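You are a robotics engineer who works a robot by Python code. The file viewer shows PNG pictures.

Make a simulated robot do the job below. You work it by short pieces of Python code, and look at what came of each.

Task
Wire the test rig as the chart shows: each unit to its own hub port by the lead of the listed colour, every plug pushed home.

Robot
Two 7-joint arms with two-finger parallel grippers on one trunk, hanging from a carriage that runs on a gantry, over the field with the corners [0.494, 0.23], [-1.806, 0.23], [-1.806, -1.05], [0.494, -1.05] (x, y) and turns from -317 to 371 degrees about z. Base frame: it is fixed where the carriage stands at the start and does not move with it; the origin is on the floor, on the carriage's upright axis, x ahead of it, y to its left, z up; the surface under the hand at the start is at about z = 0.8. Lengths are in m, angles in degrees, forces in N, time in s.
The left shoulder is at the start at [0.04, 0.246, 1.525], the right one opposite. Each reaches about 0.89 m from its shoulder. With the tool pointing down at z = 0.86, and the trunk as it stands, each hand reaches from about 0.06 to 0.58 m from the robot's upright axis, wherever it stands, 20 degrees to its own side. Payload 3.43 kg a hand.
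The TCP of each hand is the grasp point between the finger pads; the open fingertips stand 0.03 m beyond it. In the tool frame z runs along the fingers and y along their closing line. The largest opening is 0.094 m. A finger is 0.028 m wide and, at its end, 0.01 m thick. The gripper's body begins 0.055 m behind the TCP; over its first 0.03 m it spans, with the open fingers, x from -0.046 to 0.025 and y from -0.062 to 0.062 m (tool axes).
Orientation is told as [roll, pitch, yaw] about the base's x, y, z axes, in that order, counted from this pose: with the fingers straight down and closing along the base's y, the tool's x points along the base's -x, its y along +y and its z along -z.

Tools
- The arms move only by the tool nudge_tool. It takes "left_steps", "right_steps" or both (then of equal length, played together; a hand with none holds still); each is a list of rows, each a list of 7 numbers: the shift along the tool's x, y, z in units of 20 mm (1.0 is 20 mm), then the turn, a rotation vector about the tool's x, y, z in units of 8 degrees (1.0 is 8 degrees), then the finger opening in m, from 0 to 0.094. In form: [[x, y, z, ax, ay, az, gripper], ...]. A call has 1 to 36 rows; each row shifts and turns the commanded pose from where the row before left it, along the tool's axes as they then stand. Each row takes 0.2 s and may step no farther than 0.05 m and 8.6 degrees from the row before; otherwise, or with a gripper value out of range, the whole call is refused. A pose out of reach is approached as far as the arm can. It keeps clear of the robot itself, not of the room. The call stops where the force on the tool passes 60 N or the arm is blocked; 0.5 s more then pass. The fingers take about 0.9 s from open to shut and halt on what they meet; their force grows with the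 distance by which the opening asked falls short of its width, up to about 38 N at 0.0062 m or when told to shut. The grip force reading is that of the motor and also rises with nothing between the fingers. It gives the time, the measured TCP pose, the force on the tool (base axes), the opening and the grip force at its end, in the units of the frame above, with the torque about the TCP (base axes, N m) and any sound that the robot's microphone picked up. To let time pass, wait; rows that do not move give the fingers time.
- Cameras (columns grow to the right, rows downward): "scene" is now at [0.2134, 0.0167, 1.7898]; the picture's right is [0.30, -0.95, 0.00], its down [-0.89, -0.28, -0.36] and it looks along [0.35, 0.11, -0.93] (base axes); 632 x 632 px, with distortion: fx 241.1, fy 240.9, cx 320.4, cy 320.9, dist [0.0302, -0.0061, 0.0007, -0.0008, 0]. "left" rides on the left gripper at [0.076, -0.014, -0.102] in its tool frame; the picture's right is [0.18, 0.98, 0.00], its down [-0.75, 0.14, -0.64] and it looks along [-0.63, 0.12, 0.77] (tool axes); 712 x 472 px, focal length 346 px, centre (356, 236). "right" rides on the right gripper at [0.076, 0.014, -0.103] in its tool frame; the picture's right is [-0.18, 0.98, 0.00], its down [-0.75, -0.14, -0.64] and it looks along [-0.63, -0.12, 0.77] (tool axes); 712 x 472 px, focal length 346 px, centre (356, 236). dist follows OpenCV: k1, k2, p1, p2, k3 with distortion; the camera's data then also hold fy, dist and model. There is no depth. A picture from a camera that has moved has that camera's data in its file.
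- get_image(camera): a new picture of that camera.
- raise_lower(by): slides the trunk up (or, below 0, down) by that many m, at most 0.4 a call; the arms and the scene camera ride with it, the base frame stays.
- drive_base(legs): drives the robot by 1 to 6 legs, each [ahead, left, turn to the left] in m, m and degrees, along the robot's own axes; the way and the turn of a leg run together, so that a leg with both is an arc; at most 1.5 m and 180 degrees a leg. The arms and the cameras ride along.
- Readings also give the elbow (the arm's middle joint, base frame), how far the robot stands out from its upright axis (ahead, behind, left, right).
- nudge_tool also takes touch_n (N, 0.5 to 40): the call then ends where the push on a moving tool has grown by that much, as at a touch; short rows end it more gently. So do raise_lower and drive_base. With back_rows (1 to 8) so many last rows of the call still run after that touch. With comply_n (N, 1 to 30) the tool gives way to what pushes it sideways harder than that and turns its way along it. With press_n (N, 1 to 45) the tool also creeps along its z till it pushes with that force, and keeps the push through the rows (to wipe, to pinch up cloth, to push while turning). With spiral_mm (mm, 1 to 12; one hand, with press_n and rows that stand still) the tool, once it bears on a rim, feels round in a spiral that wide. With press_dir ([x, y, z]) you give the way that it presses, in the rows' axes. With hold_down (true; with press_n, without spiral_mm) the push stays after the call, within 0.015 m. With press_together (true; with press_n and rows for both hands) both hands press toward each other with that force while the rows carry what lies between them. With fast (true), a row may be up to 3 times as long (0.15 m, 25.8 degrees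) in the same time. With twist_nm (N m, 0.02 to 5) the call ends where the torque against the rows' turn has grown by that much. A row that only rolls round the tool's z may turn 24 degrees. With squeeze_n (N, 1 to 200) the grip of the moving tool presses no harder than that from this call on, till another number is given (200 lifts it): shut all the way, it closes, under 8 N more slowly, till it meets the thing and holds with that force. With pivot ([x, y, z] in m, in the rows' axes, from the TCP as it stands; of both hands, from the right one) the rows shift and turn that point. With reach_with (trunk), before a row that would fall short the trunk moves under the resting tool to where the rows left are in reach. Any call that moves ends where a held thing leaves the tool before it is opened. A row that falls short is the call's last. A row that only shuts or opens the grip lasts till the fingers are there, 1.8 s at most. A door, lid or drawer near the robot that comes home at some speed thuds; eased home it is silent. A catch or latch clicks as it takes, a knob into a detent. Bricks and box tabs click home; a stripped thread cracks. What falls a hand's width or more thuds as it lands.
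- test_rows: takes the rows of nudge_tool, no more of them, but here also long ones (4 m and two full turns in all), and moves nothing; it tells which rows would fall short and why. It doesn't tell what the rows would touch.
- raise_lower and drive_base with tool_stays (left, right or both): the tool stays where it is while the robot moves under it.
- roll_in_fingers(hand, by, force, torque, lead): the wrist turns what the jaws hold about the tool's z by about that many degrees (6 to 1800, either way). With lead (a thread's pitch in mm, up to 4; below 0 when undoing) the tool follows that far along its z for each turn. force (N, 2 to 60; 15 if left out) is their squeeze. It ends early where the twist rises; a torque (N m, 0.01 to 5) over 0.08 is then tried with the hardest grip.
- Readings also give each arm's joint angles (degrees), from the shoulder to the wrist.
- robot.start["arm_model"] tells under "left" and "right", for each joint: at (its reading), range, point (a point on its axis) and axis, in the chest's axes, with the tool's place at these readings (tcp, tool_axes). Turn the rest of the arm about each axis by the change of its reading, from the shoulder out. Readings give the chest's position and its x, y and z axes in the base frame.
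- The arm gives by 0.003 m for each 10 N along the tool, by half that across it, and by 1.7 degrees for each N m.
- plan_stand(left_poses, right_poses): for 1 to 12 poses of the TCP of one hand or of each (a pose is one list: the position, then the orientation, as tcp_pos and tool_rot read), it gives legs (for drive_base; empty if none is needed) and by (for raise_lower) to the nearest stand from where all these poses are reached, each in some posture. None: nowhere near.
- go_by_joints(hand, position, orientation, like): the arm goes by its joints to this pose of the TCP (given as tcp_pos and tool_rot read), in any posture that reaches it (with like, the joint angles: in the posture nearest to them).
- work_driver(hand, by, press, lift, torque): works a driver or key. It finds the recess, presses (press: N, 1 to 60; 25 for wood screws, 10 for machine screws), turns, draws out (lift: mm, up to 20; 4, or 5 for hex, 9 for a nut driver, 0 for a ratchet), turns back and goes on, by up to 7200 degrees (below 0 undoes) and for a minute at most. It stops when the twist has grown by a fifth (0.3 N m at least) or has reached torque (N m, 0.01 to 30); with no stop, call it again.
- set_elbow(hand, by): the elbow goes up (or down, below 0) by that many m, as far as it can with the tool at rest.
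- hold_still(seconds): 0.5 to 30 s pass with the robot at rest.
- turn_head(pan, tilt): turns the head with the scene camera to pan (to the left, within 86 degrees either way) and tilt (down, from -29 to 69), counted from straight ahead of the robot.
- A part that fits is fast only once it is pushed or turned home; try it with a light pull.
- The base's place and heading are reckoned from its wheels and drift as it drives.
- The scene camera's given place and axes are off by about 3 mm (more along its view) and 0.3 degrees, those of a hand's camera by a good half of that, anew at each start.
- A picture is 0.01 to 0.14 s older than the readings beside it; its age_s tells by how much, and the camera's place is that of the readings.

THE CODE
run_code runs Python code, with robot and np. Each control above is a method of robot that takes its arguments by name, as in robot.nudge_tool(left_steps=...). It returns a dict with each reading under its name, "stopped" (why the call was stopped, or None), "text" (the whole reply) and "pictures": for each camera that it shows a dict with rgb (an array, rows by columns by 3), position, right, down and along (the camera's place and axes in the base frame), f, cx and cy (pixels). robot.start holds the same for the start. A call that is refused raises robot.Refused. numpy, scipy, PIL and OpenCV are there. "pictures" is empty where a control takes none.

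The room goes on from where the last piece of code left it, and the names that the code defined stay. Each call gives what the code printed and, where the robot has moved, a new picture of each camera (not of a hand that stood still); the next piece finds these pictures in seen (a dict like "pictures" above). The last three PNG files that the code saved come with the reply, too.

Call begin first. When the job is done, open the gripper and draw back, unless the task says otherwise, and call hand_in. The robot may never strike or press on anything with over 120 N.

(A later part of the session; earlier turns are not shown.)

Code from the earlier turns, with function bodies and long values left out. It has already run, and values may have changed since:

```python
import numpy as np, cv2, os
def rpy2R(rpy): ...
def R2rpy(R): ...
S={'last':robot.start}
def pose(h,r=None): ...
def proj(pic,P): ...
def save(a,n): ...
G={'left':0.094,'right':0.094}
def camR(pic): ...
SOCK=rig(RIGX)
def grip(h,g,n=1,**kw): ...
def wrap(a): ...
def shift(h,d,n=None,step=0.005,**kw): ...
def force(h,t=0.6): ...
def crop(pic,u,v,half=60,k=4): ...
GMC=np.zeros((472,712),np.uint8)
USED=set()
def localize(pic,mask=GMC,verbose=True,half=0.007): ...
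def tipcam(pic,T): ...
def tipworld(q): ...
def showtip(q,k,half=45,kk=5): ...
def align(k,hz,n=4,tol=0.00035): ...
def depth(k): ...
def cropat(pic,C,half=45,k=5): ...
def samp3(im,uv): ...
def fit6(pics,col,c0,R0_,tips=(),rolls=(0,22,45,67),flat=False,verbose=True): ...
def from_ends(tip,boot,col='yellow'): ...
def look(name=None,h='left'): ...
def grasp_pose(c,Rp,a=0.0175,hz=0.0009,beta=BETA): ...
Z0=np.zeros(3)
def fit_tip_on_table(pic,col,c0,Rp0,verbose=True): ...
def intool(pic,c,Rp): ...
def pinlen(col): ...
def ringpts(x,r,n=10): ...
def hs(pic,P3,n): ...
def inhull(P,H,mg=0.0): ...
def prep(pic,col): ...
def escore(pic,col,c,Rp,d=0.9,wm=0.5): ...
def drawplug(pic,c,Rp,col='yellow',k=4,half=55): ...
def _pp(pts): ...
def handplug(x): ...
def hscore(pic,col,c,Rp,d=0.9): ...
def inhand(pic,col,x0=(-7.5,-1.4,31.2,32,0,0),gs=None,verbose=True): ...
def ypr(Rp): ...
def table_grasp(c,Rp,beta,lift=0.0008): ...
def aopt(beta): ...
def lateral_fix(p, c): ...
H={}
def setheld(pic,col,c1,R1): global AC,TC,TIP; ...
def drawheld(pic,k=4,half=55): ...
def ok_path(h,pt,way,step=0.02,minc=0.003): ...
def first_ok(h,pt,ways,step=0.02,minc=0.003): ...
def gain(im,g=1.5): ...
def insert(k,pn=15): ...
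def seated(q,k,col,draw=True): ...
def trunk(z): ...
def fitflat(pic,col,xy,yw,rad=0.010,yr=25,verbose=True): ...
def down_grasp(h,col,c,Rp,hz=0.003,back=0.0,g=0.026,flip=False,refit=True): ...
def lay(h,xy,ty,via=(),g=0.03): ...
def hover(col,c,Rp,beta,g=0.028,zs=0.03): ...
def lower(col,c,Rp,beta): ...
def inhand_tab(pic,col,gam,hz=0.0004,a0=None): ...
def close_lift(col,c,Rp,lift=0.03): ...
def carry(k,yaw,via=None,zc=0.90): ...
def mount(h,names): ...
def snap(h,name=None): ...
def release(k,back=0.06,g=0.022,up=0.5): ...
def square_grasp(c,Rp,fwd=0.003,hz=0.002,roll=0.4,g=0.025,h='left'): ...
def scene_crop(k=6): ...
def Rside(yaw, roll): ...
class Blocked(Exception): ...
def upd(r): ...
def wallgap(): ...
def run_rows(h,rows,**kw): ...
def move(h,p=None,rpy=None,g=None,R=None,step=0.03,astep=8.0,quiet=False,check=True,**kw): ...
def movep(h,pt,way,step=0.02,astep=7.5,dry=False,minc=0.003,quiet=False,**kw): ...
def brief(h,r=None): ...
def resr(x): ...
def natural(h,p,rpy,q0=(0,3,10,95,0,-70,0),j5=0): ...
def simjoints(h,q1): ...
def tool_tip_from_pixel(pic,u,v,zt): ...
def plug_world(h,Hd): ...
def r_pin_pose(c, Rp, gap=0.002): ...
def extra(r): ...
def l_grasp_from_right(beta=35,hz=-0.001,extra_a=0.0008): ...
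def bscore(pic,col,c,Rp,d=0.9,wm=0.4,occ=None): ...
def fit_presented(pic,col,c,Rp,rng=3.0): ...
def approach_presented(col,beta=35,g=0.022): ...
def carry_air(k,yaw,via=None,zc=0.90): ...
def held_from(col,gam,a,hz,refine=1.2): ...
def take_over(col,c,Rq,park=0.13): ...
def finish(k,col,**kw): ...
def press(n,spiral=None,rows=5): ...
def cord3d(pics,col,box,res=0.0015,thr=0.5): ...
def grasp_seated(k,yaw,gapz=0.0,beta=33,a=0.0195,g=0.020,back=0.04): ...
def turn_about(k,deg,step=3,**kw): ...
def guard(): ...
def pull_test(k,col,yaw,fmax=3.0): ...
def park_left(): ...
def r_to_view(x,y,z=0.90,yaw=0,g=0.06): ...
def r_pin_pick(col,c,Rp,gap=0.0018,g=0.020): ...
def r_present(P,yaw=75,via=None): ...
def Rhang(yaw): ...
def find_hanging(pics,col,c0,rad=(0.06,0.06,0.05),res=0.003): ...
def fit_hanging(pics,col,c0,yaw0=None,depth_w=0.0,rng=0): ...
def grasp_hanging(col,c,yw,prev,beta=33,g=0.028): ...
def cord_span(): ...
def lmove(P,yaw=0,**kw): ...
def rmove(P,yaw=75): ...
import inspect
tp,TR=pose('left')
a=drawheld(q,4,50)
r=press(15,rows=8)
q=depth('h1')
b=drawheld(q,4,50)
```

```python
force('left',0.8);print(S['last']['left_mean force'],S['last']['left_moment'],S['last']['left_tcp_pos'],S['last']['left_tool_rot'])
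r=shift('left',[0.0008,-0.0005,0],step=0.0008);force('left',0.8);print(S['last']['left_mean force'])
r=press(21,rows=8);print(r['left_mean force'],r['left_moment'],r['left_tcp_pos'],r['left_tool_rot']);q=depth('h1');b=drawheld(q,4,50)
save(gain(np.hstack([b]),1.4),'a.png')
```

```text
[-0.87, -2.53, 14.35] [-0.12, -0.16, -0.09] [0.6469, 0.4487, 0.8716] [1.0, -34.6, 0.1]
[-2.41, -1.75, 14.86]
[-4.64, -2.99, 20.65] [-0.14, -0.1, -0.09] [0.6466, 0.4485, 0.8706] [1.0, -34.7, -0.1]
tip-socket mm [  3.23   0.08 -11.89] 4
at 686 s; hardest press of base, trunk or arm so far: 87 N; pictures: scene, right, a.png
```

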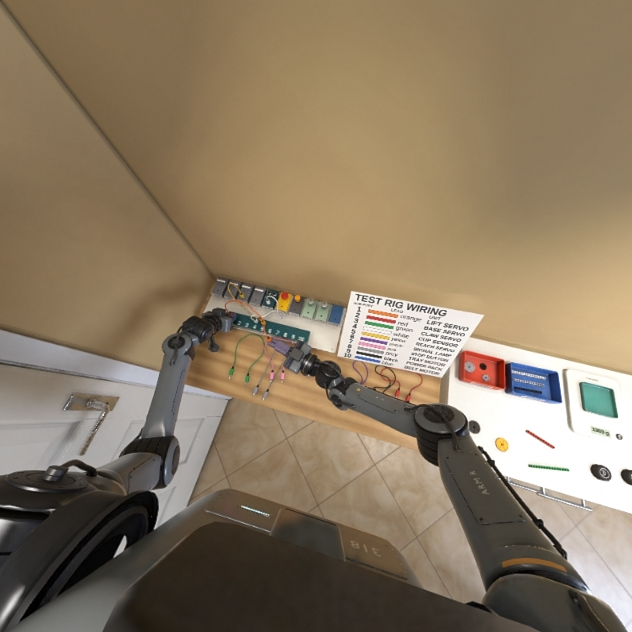

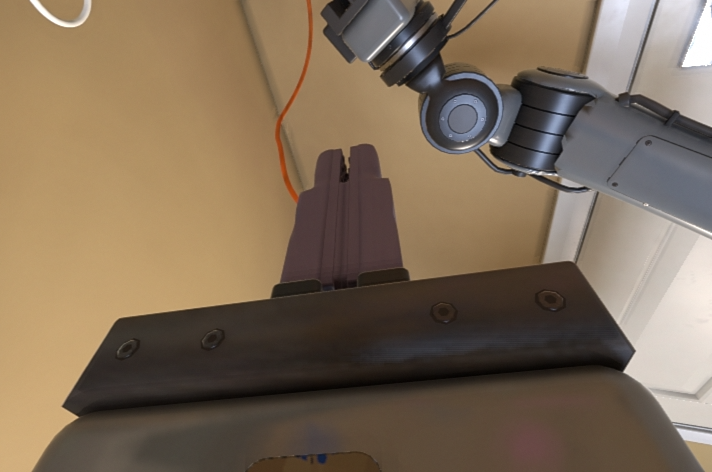

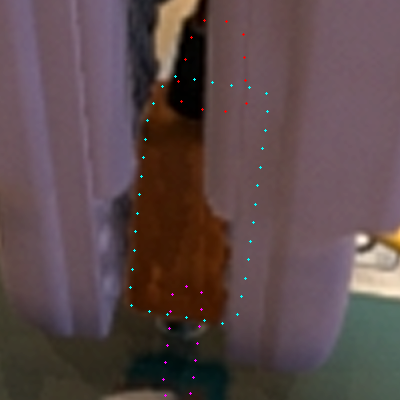

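```python
for i in range(8):
    shift('left',[0,0,0.0008]);force('left',0.6);f=np.array(S['last']['left_mean force']);print(f)
    if f[2]<3: break
a=look();grip('left',0.020);b=look()
tp,TR=pose('left');shift('left',-TR[:,2]*0.03,step=0.005,touch_n=4)
q=localize(look());c=seated(q,'h1','orange')
save(gain(np.hstack([crop(a,352,180,50,4),crop(b,352,180,50,4),cv2.resize(c,(400,400))]),1.4),'a.png')
```

```text
[-2.24 -0.48 15.45]
[-3.55 -1.3  17.08]
[-2.64 -0.98 14.75]
[-1.49 -0.43 12.3 ]
[-0.85 -0.03 10.14]
[ 0.23 -0.06  7.68]
[0.96 0.54 5.25]
[0.83 0.52 5.34]
 loc h2:0.1 h3:0.0 CLAW:0.0 d [0.6 2.1 0.7] [0.04 0.01 0.05]
 seat h1 orange gap mm 5.4 (edge 23)
at 698 s; hardest press of base, trunk or arm so far: 87 N; pictures: scene, right, left, a.png
```

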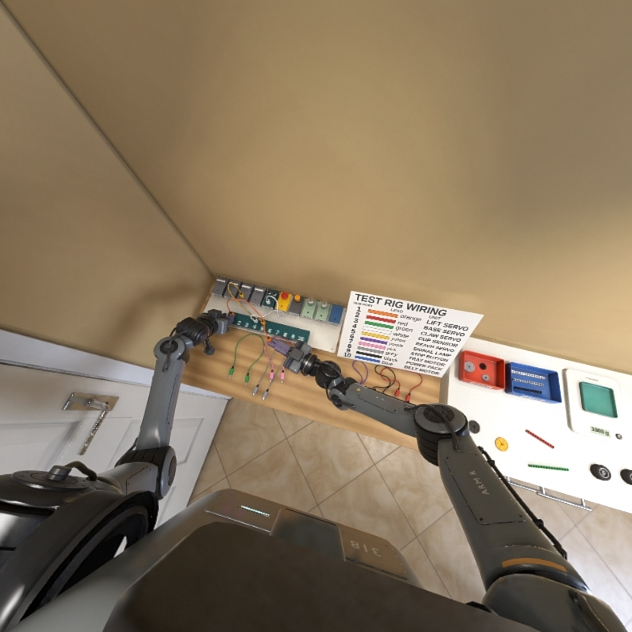

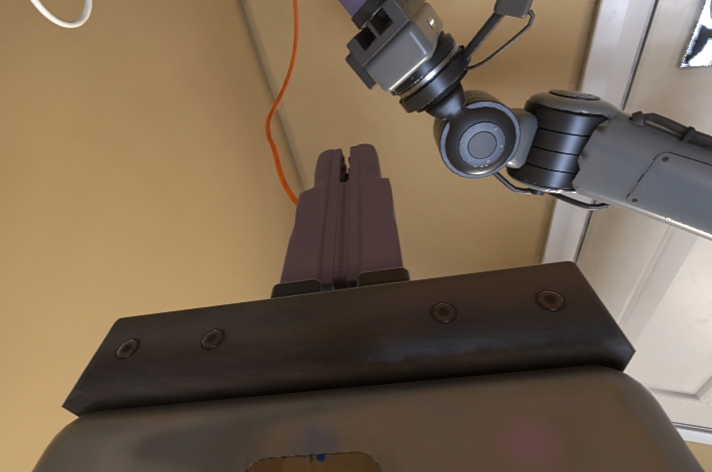

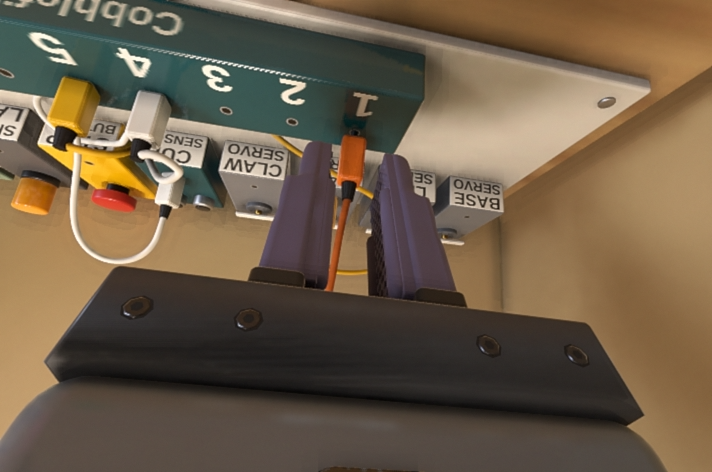

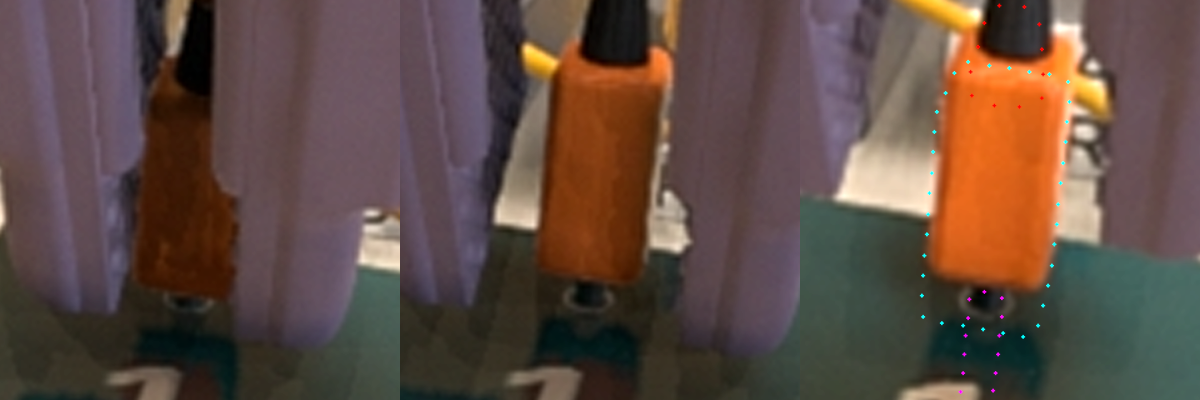

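```python
USED.add('h1')
q,c,Rq=grasp_seated('h1',0,gapz=0.005,back=0.025)
a=drawplug(q,c,Rq,'orange',4,50)
grip('left',0.0,squeeze_n=200);brief('left');force('left',0.8);print(S['last']['left_mean force'],S['last']['left_moment'])
q=localize(look(),verbose=False);setheld(q,'orange',c,Rq);b=drawheld(q,4,50)
r=press(15,rows=8);print(r['left_mean force'],r['left_moment'],r['left_tcp_pos'],r['left_tool_rot']);q=depth('h1');d=drawheld(q,4,50)
save(gain(np.hstack([a,b,d]),1.4),'a.png')
```

```text
in tool: centre [-3.6 -0.7 31.4] gamma 33.2 side 0.4 corner A: a=18.9 hz=-1.9
L [0.6468, 0.4508, 0.8752] [-0.4, -33.2, -0.1] F [0.0, 0.8, -0.3] gap 0.0109 J [-5, 14, 21, 79, -33, -40, 14] wall 0.12
[0.02, -0.65, 0.07] [-0.03, 0.01, -0.01]
  held orange tip [10.6 -0.1 53.1] gamma 33.2
   heard: snap
[-4.35, -2.37, 11.7] [-0.08, -0.03, -0.05] [0.646, 0.4503, 0.87] [-0.6, -33.6, -0.1]
tip-socket mm [  0.08  -0.3  -14.25] 4
at 709 s; hardest press of base, trunk or arm so far: 87 N; pictures: scene, left, a.png
```

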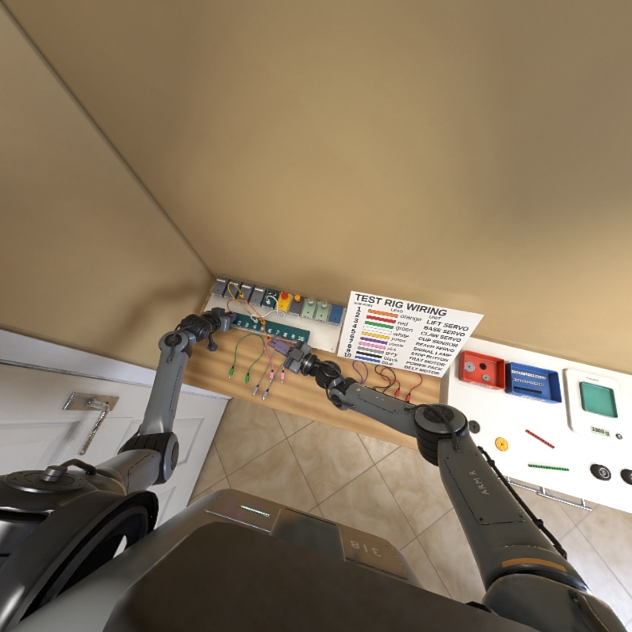

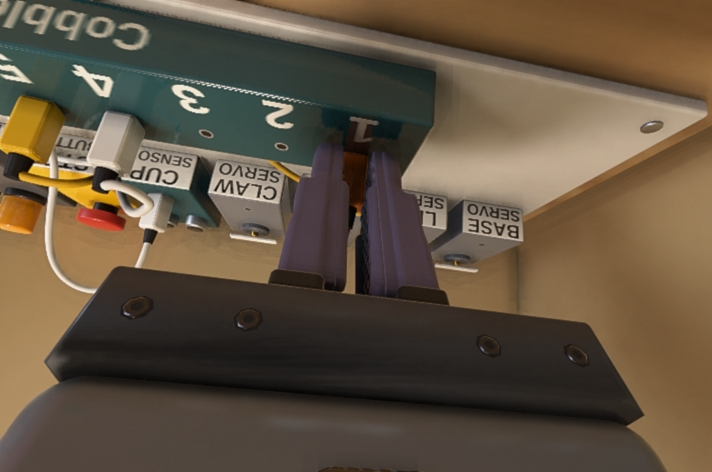

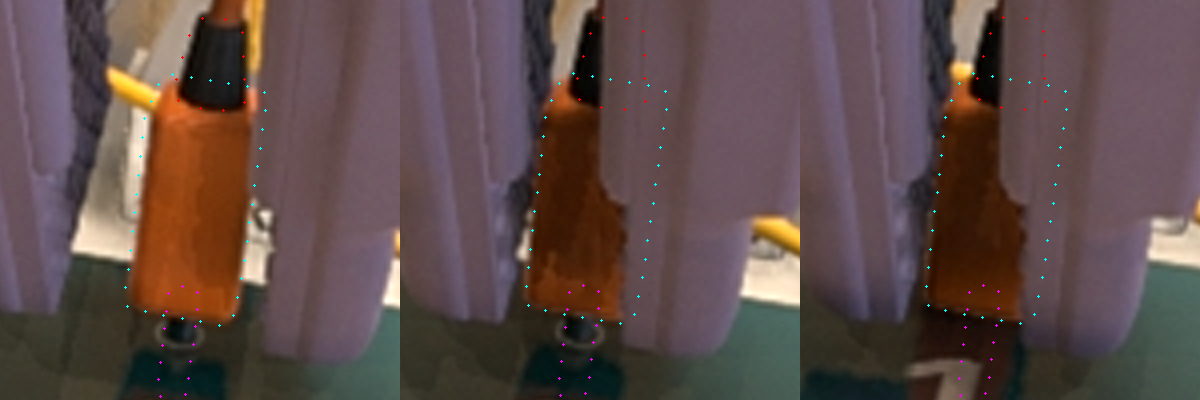

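```python
press(16,rows=4);release('h1',g=0.020,up=0.0)
q=localize(look());a=seated(q,'h1','orange');save(gain(a,1.2),'a.png')
brief('left');brief('right')
c,Rq,gp,GR=l_grasp_from_right();print(np.round(c,3),np.round(gp,3),np.round(R2rpy(GR),1))
```

```text
loc h2:0.0 h3:0.0 CLAW:0.0 h6:0.0 d [-0.3  0.1 -0.9] [-0.04  0.06  0.04]
 seat h1 orange gap mm 0.6 (edge 25)
L [0.6132, 0.4508, 0.9145] [-0.3, -33.0, -0.4] F [0.3, -0.3, -0.2] gap 0.02 J [-12, 14, 26, 91, -40, -45, 20] wall 0.11
R [0.565, 0.2087, 0.9694] [160.6, -89.8, -85.8] F [-0.2, 0.5, 0.1] gap 0.0021 J [39, 2, -116, 56, 40, 20, 60] wall 0.11
[0.572 0.233 0.997] [0.551 0.238 1.02 ] [  0.2 -34.9 -15.3]
at 714 s; hardest press of base, trunk or arm so far: 87 N; pictures: scene, left, a.png
```

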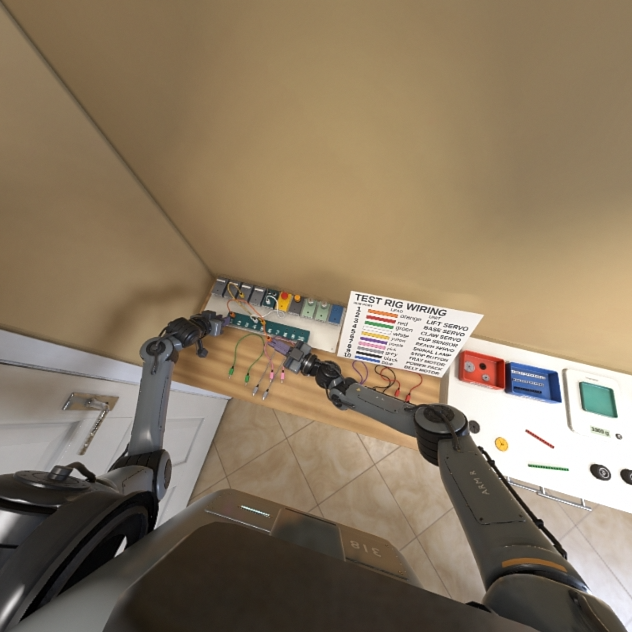

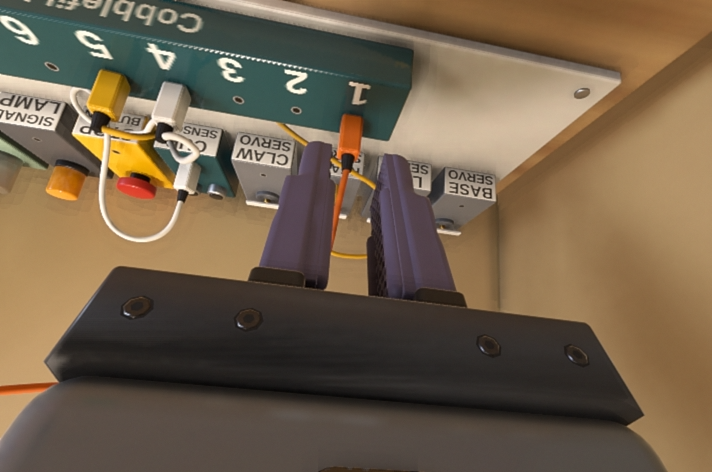

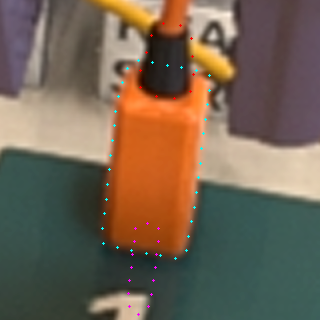

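```python
def present_and_approach(col,P=None):
    if P is not None: rmove(P)
    c,Rq,gp,GR=l_grasp_from_right();G['left']=0.022
    tp,TR=pose('left');A=gp-GR[:,2]*0.06+[0,0.02,0];B=gp-GR[:,2]*0.03
    ways=[[(np.array([min(tp[0],x0),tp[1]-dy,max(tp[2],z0)]),TR),(A,GR),(B,GR)] for x0,dy,z0 in((0.54,0.02,0.97),(0.56,0.02,0.96),(0.58,0.0,0.97),(0.55,0.05,1.0))]
    r=movep('left',Z0,first_ok('left',Z0,ways),step=0.015,touch_n=5)
    if r['stopped']: raise Blocked('touch')
    c,Rq=approach_presented(col);save(gain(H['im'],1.2),'a.png');return c,Rq
c,Rq=present_and_approach('orange',[0.57,0.24,0.94])
```

```text
path 0 ok
L [0.5338, 0.2479, 1.0176] [0.0, -34.9, -14.8] F [0.5, 0.3, 0.2] gap 0.0219 J [-30, 0, 14, 128, -42, -59, 19] wall 0.27
  presented fit [ 0.6 -1.   0.5 -3.1  0.3] score 1.02
  in tool: centre [-3.4  0.9 61.4] gamma 35.2 side -0.2 corner A: a=43.8 hz=15.5
  presented fit [ 0.8 -0.5  0.5  0.4  0. ] score 1.04
  in tool: centre [-3.5 -1.4 44.8] gamma 35.0 side -0.2 corner A: a=30.1 hz=5.8
  presented fit [-1.2  0.6  0.5 -0.8 -0.5] score 1.09
  in tool: centre [-5.1  0.9 33. ] gamma 35.2 side 0.3 corner A: a=19.6 hz=0.5
  residual mm [-1.   0.7  1.2]
  presented fit [ 1.7 -0.1  0.7  0.2  0.3] score 1.03
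  in tool: centre [-4.5  0.2 31. ] gamma 35.0 side 0.0 corner A: a=18.3 hz=-1.1
at 738 s; hardest press of base, trunk or arm so far: 87 N; pictures: scene, right, left, a.png
```

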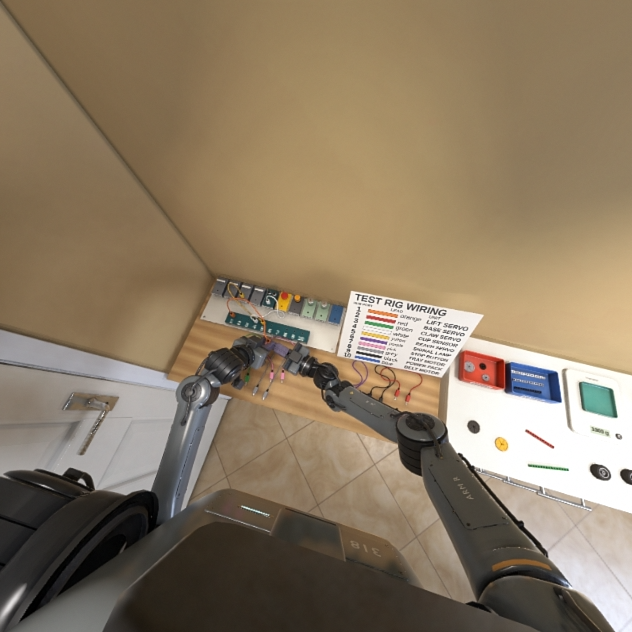

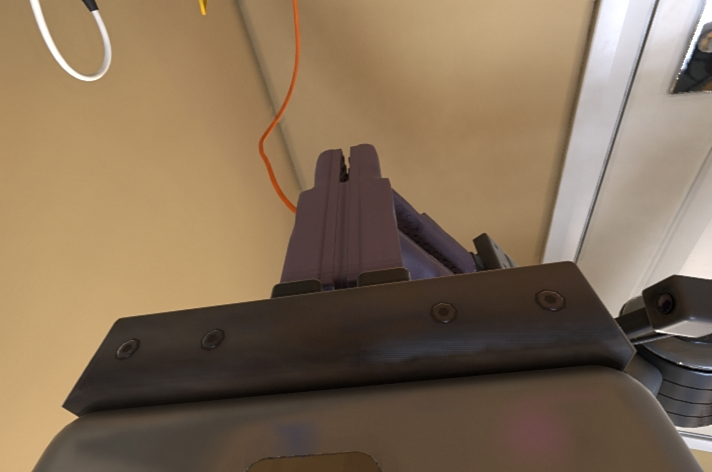

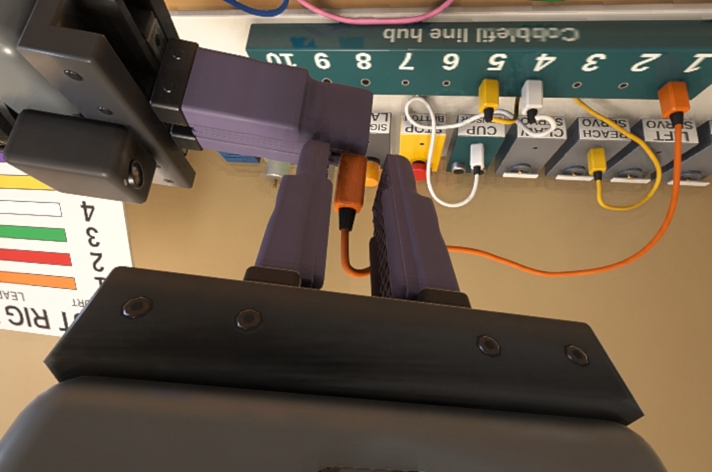

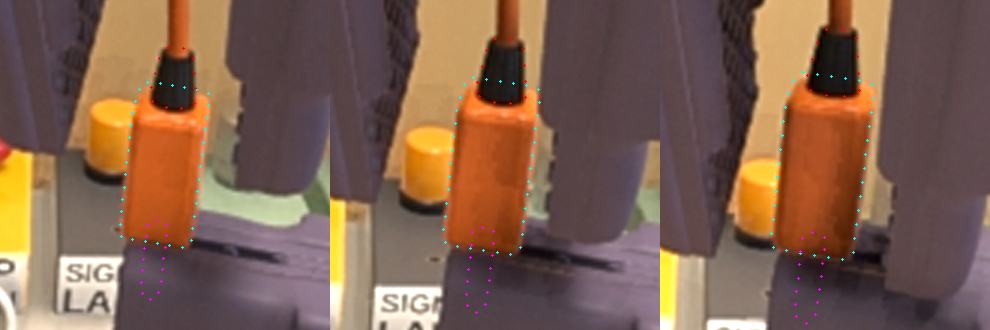

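```python
grip('left',0,squeeze_n=10);g=S['last']['left_finger_gap'];print(g)
assert 0.0105<g<0.0125
take_over('orange',c,Rq)
q=carry_air('LIFT',5,via=(0.66,0.36),zc=0.92)
save(gain(H['im4'],1.3),'a.png')
```

```text
0.0116
L [0.551, 0.2442, 0.9922] [0.0, -34.9, -14.8] F [0.3, -0.1, -0.1] gap 0.011 J [-28, 1, 10, 122, -33, -57, 13] wall 0.28
  refine [-0.2  0.8] score 1.16
  held orange tip [10.2 -1.4 52.2] gamma 35.0
  path 0 ok
L [0.7351, 0.5011, 0.8964] [0.1, -35.1, 4.8] F [0.0, -0.2, -0.5] gap 0.0109 J [11, 17, 22, 63, -28, -40, 8] wall 0.09
  align LIFT err [ 1.33 -0.47 -5.03] tilt [0.1 0.2] 3
  align LIFT err [-0.32  0.67  0.14] tilt [0.1 0.2] 3
 loc BASE:0.2 LIFT:0.2 CLAW:0.0 d [-0.2 -0.1  0.7] [ 0.07 -0.    0.12]
  align LIFT err [-0.21 -0.29  0.17] tilt [0.1 0.2] 3
at 767 s; hardest press of base, trunk or arm so far: 87 N; pictures: scene, right, left, a.png
```

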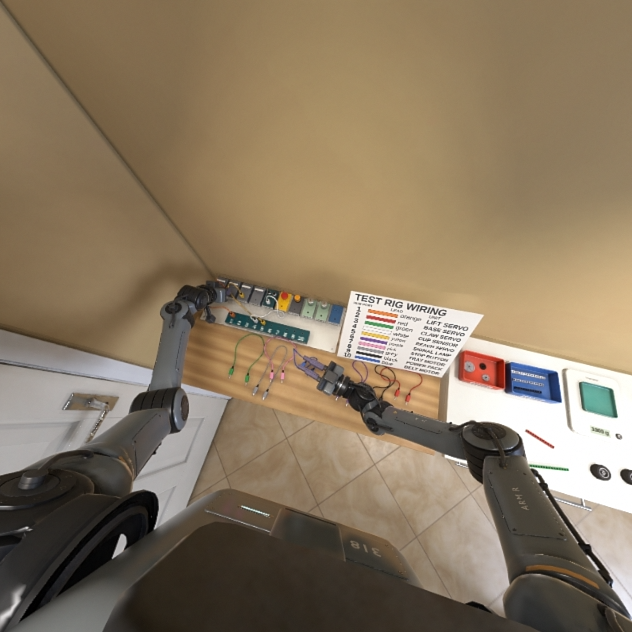

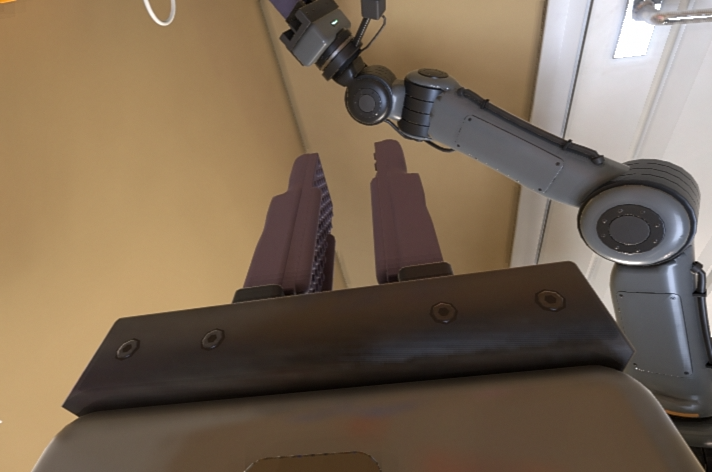

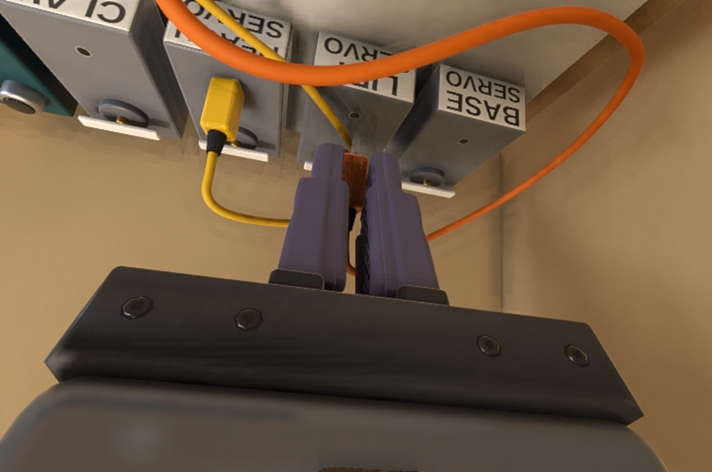

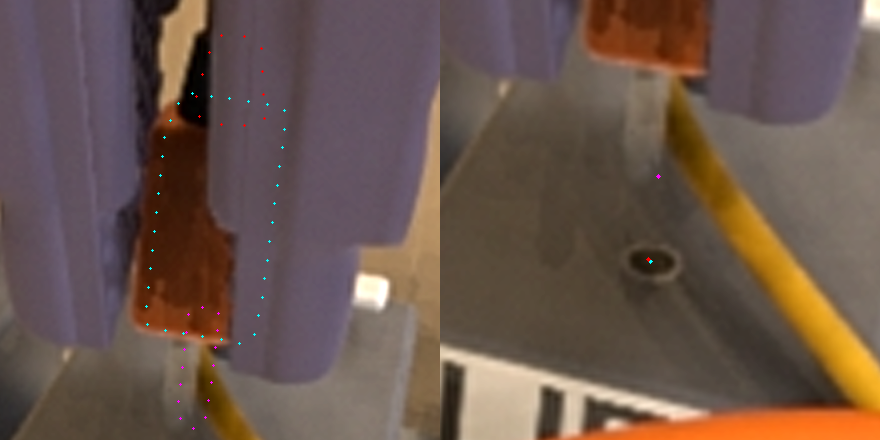

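```python
G['right']=0.06
ways=[[(np.array(P),rpy2R(o))] for P,o in(([0.65,0.24,0.94],[0,-45,70]),([0.63,0.23,0.94],[0,-45,65]),([0.61,0.21,0.94],[0,-45,60]),([0.60,0.20,0.95],[0,-50,60]))]
movep('right',Z0,first_ok('right',Z0,ways),touch_n=5)
pr=look(h='right');u,v=proj(pr,SOCK['LIFT']+[0,0,0.02])[0];print(u,v)
save(gain(crop(pr,u,v,60,6),1.2),'a.png')
```

```text
path 0 ok
R [0.6502, 0.2395, 0.942] [-0.2, -45.1, 70.6] F [-1.2, -0.9, 0.0] gap 0.0599 J [60, -8, -114, 55, -12, -7, 76] wall 0.09
364.7170665014966 177.43037005847464
at 776 s; hardest press of base, trunk or arm so far: 87 N; pictures: scene, right, a.png
```

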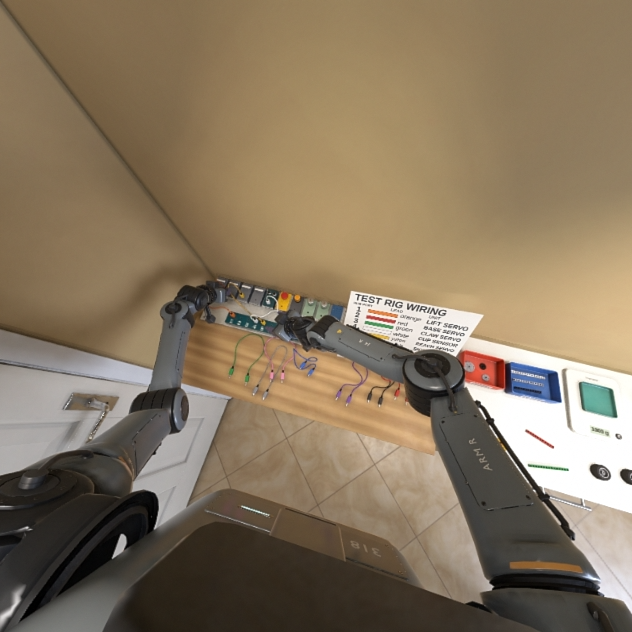

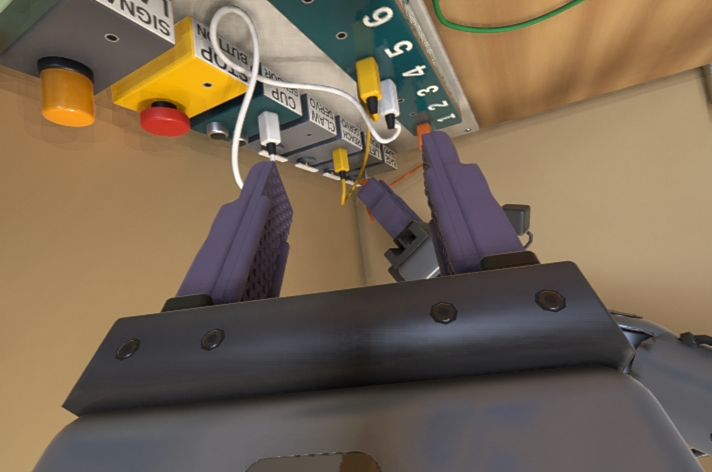

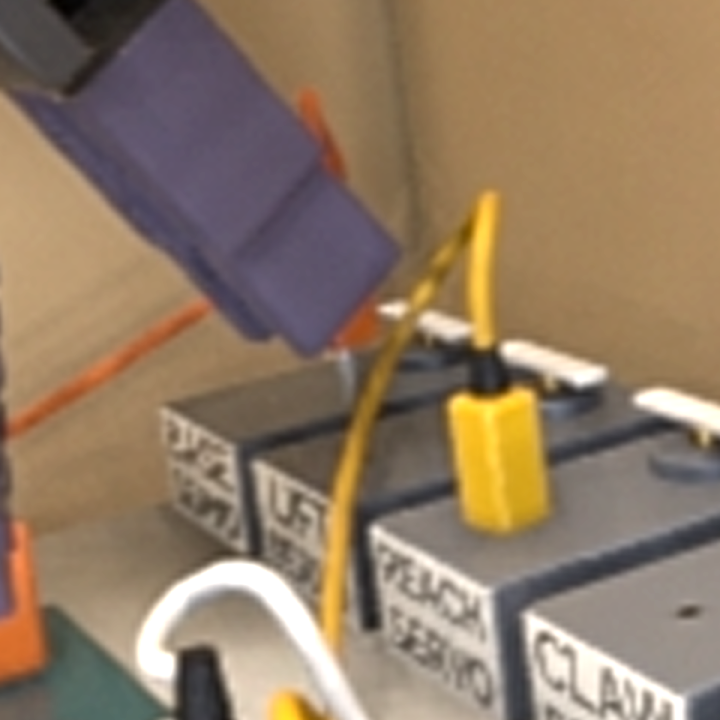

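```python
pl=localize(look(),verbose=False)
def ray(p,uv):
    d=camR(p)@np.array([(uv[0]-p['cx'])/p['f'],(uv[1]-p['cy'])/p['f'],1.]);return p['position'],d/np.linalg.norm(d)
def curve_tri(pa,ua,pb,ub):
    ub=np.array(ub,float);t=np.linspace(0,len(ub)-1,300);B=np.stack([np.interp(t,range(len(ub)),ub[:,i]) for i in(0,1)],1)
    for uv in ua:
        o,d=ray(pa,uv);s=np.linspace(0.05,0.5,900);P=o+s[:,None]*d;w=proj(pb,P);D=np.linalg.norm(w[:,None]-B[None],axis=2).min(1);i=D.argmin();print(uv,np.round((P[i]-SOCK['LIFT'])*1000,1),'%.1f'%D[i])
ub=[(304+(720-X)/6,117+(720-Y)/6) for X,Y in[(325,720),(330,650),(340,520),(360,430),(390,360),(430,290),(470,230),(485,200)]]
curve_tri(pl,[(200,0),(260,45),(305,88),(330,118),(340,131),(349,144)],pr,ub)
T,ax=tipworld(pl);print(proj(pr,T), 304+(720-350)/6,117+(720-398)/6, proj(pr,SOCK['CLAW']),304+(720-690)/6,117+(720-611)/6)
```

```text
(200, 0) [-37.3 -62.4  -3.3] 0.2
(260, 45) [-27.  -42.8  -1. ] 0.2
(305, 88) [-15.6 -24.3   3.8] 0.0
(330, 118) [ -6.5 -11.8   8.7] 0.1
(340, 131) [-1.6 -6.2 10.8] 0.1
(349, 144) [ 3.7 -0.5 13.1] 0.1
[[363.92729813 168.86582271]] 365.6666666666667 170.66666666666666 [[309.49484444 135.3484198 ]] 309.0 135.16666666666666
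at 776 s; hardest press of base, trunk or arm so far: 87 N; pictures: scene
```

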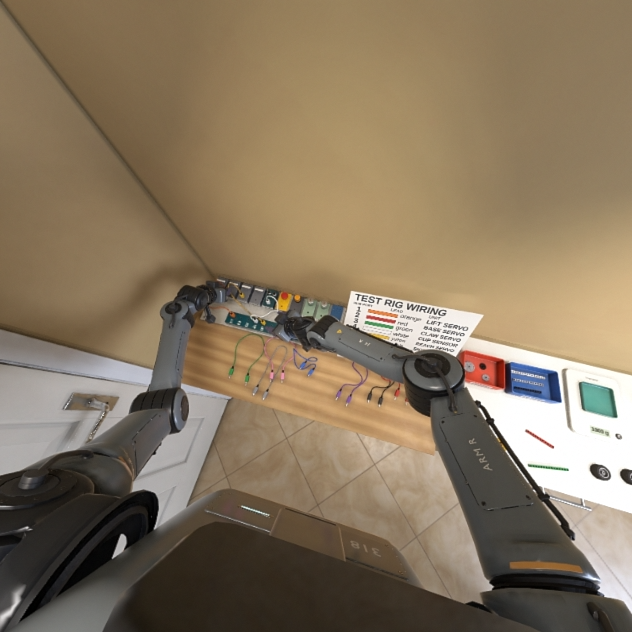

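```python
shift('left',[-0.012,0.008,0.004],step=0.003,touch_n=4);shift('left',[-0.008,0.0,0.025],step=0.005,touch_n=4)
upd(robot.hold_still(seconds=1.5))
pl=localize(look());pr=look(h='right');u,v=proj(pr,SOCK['LIFT']+[0,0,0.02])[0];print(u,v)
save(gain(crop(pr,u,v,60,6),1.2),'a.png')
```

```text
loc BASE:0.1 LIFT:0.1 CLAW:0.0 d [-0.4  0.1  2. ] [ 0.06 -0.   -0.09]
364.49871229901817 177.42365843923253
at 782 s; hardest press of base, trunk or arm so far: 87 N; pictures: scene, left, a.png
```

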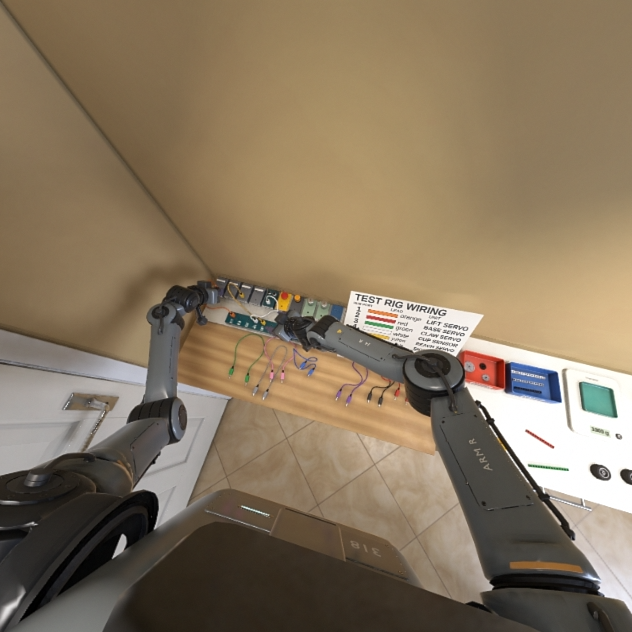

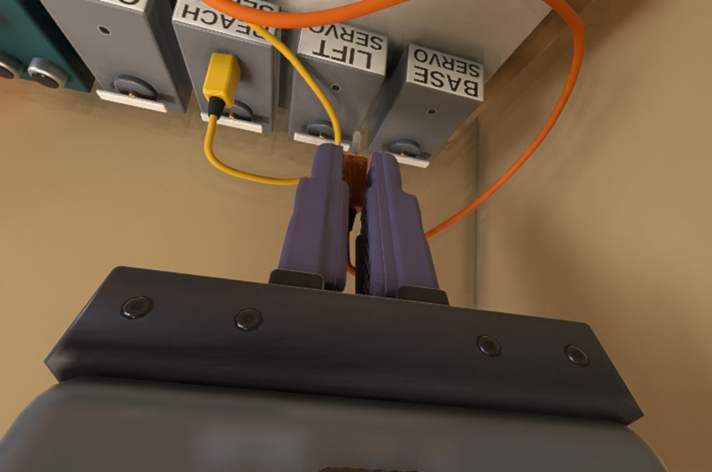

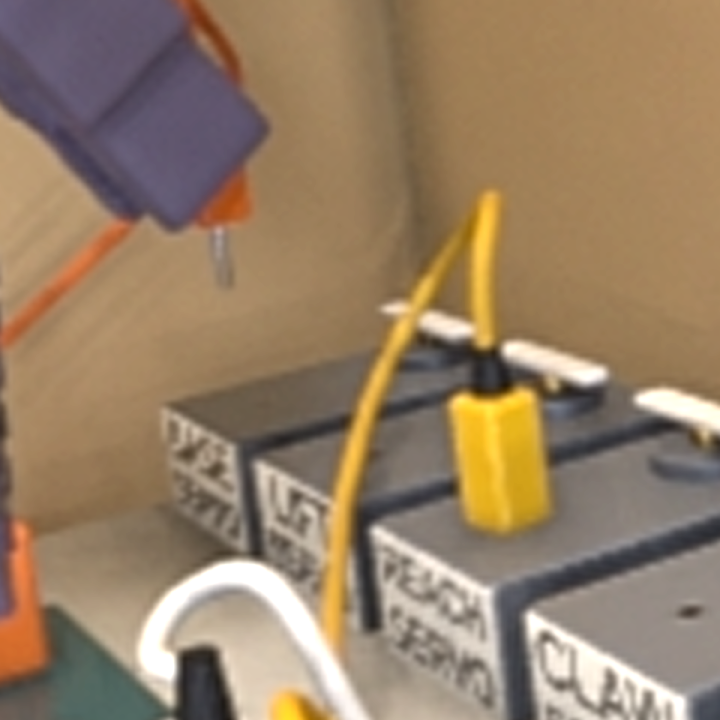

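```python
def ridge(p,col,pts,w=5):
    prep(p,col);out=[]
    pts=np.array(pts,float)
    for i,a in enumerate(pts):
        t=pts[min(i+1,len(pts)-1)]-pts[max(i-1,0)];t/=np.linalg.norm(t);n=np.array([-t[1],t[0]]);s=np.linspace(-w,w,41);P=a+s[:,None]*n
        lab=samp3(p['lab'],P);m=np.clip(lab[:,2]-np.percentile(lab[:,2],15),0,None)**2;out.append(a+n*(m@s/m.sum()))
    return np.array(out)
ua=ridge(pl,'yellow',[(262,32),(285,53),(308,79),(325,103),(335,124),(339,138)]);print(ua.round(1))
ub2=ridge(pr,'yellow',ub,3);print((ub2-ub).round(1))
curve_tri(pl,[tuple(x) for x in ua.round(1)],pr,ub2+[0.3,0])
print(proj(pr,SOCK['LIFT']),304+(720-377)/6,117+(720-453)/6)
T,ax=tipworld(pl);print(proj(pr,T), 304+(720-224)/6,117+(720-288)/6)
save(gain(crop(pl,330,110,70,5),1.2),'a.png')
```

```text
[[262.1  31.9]
 [285.8  52.2]
 [308.2  78.8]
 [325.5 102.7]
 [335.3 123.9]
 [337.6 138.4]]
[[ 1.5  0.1]
 [-1.3 -0.1]
 [-0.2 -0. ]
 [-0.2 -0.1]
 [ 0.4  0.2]
 [ 0.5  0.3]
 [-1.4 -0.8]
 [-0.9 -0.5]]
(np.float64(262.1), np.float64(31.9)) [-24.8 -38.2   0.1] 0.0
(np.float64(285.8), np.float64(52.2)) [-18.3 -27.1   1.8] 0.1
(np.float64(308.2), np.float64(78.8)) [ -9.6 -15.    6.2] 0.1
(np.float64(325.5), np.float64(102.7)) [-0.7 -4.2 10.9] 0.2
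(np.float64(335.3), np.float64(123.9)) [ 7.5  3.2 16.7] 0.1
(np.float64(337.6), np.float64(138.4)) [13.7  6.3 21.4] 0.1
[[362.31862957 161.3279667 ]] 361.1666666666667 161.5
[[385.15488371 188.86146525]] 386.6666666666667 189.0
at 782 s; hardest press of base, trunk or arm so far: 87 N; pictures: a.png
```

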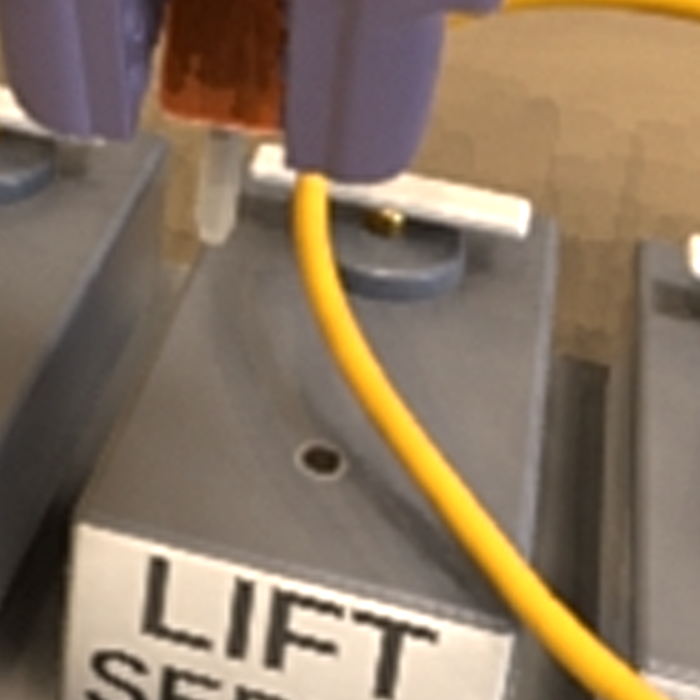

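```python
print(GMC.shape,GMC.dtype)
qr=localize(pr,mask=np.zeros_like(GMC))
T,ax=tipworld(pl);u,v=proj(qr,T)[0];ul,vl=proj(pl,T)[0]
def mark(p,Ps,u,v,half=20,k=12):
    im=crop(p,u,v,half,k)[::-1,::-1].copy();u0,v0=int(u-half),int(v-half)
    for P in Ps:
        w=(proj(p,P)[0]-[u0,v0])*k-.5;cv2.circle(im,(int(round(w[0])),int(round(w[1]))),3,(255,0,255),-1)
    return np.ascontiguousarray(im[::-1,::-1])
Ps=[T,T-ax*0.014,T-ax*0.038]
save(gain(np.hstack([mark(qr,Ps,u,v+10),mark(pl,Ps,ul,vl+10)]),1.3),'a.png');print(u,v,ul,vl)
```

```text
(472, 712) uint8
 loc h6:0.0 STOP:0.1 LAMP:0.0 d [0.2 0.2 0.3] [0.02 0.02 0.01]
385.0816137057497 188.53254707813633 353.3225974540644 132.79361318013713
at 782 s; hardest press of base, trunk or arm so far: 87 N; pictures: a.png
```

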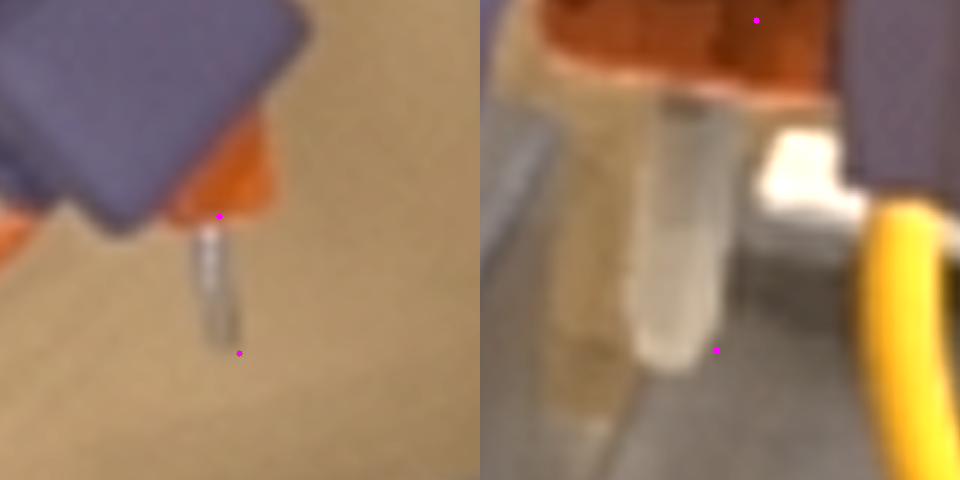

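```python
def ray(p,u,v=None):
    if v is None: u,v=u
    x,y=(u-p['cx'])/p['f'],(v-p['cy'])/p.get('fy',p['f'])
    if p.get('dist') is not None and np.any(p['dist']):
        K=np.array([[p['f'],0,p['cx']],[0,p.get('fy',p['f']),p['cy']],[0,0,1.]]);x,y=cv2.undistortPoints(np.array([[[u,v]]],float),K,np.array(p['dist'],float))[0,0]
    d=camR(p)@np.array([x,y,1.]);return np.array(p['position']),d/np.linalg.norm(d)
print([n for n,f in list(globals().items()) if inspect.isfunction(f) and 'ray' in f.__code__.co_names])
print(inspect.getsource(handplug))
def refit_held(col=None,ry=2.4,rx=1.2,p=None):
    col=col or H['col'];p=p or snap('left');prep(p,col);tp,TR=p['tcp'];c0,Rt=H['ct'],H['Rt']
    un=lambda x:(tp+TR@(c0+Rt[:,0]*x[0]/1000+np.array([0,1,0])*x[1]/1000),TR@Rt)
    sc={(a_,b_):hscore(p,col,*un((a_,b_)),1.0)-0.08*a_**2-0.01*b_**2 for a_ in np.arange(-rx,rx+.01,0.3) for b_ in np.arange(-ry,ry+.01,0.2)}
    x=max(sc,key=sc.get);print('  refit',np.round(x,1),'score %.2f'%sc[x]);setheld(p,col,*un(x));return drawheld(p,4,55)
a=refit_held();save(gain(a,1.3),'a.png')
```

```text
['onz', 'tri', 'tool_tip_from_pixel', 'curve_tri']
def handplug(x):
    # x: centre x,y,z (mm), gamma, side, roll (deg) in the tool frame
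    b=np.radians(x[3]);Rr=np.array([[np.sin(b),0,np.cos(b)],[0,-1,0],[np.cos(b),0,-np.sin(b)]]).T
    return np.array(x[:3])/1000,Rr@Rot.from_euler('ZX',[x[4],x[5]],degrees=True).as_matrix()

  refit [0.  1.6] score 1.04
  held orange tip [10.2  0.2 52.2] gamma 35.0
at 782 s; hardest press of base, trunk or arm so far: 87 N; pictures: a.png
```

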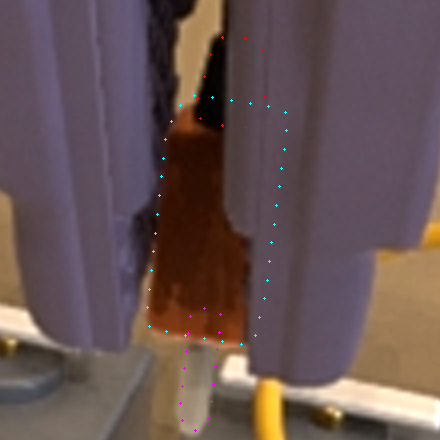

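```python
def held_from(col,gam,a,hz,refine=1.2):
    p=snap('left');prep(p,col);tp,TR=p['tcp']
    _,Rt=handplug([0,0,0,gam,0,0]);c0=np.array([-0.014,-0.0001,0.03])-Rt@np.array([0.012-a,0,-0.006+hz])
    un=lambda x:(tp+TR@(c0+Rt[:,0]*x[0]/1000+Rt[:,1]*x[1]/1000),TR@Rt)
    g=np.arange(-refine,refine+.01,0.2);x=min([(a_,b_) for a_ in g for b_ in np.arange(-0.6,0.61,0.2)],key=lambda x:-hscore(p,col,*un(x),1.0)+0.08*x[0]**2+0.3*x[1]**2)
    print('  refine',np.round(x,1),'score %.2f'%hscore(p,col,*un(x),1.0));setheld(p,col,*un(x));H['im3']=drawheld(p,4,55)
def tip_to(k,off,step=0.004,tn=4):
    q=localize(look(),verbose=False);T,ax=tipworld(q);r=shift('left',SOCK[k]+np.array(off)/1000-T,step=step,touch_n=tn)
    if r['stopped']: raise Blocked('touch')
ims=[]
def both(k):
    q=localize(look(),verbose=False);pr=look(h='right');u,v=proj(pr,SOCK[k]+[0,0,0.02])[0];ul,vl=proj(q,SOCK[k]+[0,0,0.01])[0]
    print('tip',np.round((tipworld(q)[0]-SOCK[k])*1000,1));return np.vstack([crop(pr,u,v,50,4),crop(q,ul,vl,66,3)[:,:396].repeat(1,0)[:396].tolist() and cv2.resize(crop(q,ul,vl,66,3),(400,400))])
tip_to('LIFT',[-8,28,15]);tip_to('LIFT',[15,28,4]);ims.append(both('LIFT'))
tip_to('LIFT',[15,-2,4]);ims.append(both('LIFT'))
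tip_to('LIFT',[0,0,4]);ims.append(both('LIFT'))
save(gain(np.hstack(ims),1.3),'a.png')
```

```text
tip [15.4 27.6  5.3]
tip [14.8 -1.7  3.9]
tip [-1.  -0.7  4.7]
at 794 s; hardest press of base, trunk or arm so far: 87 N; pictures: scene, left, a.png
```

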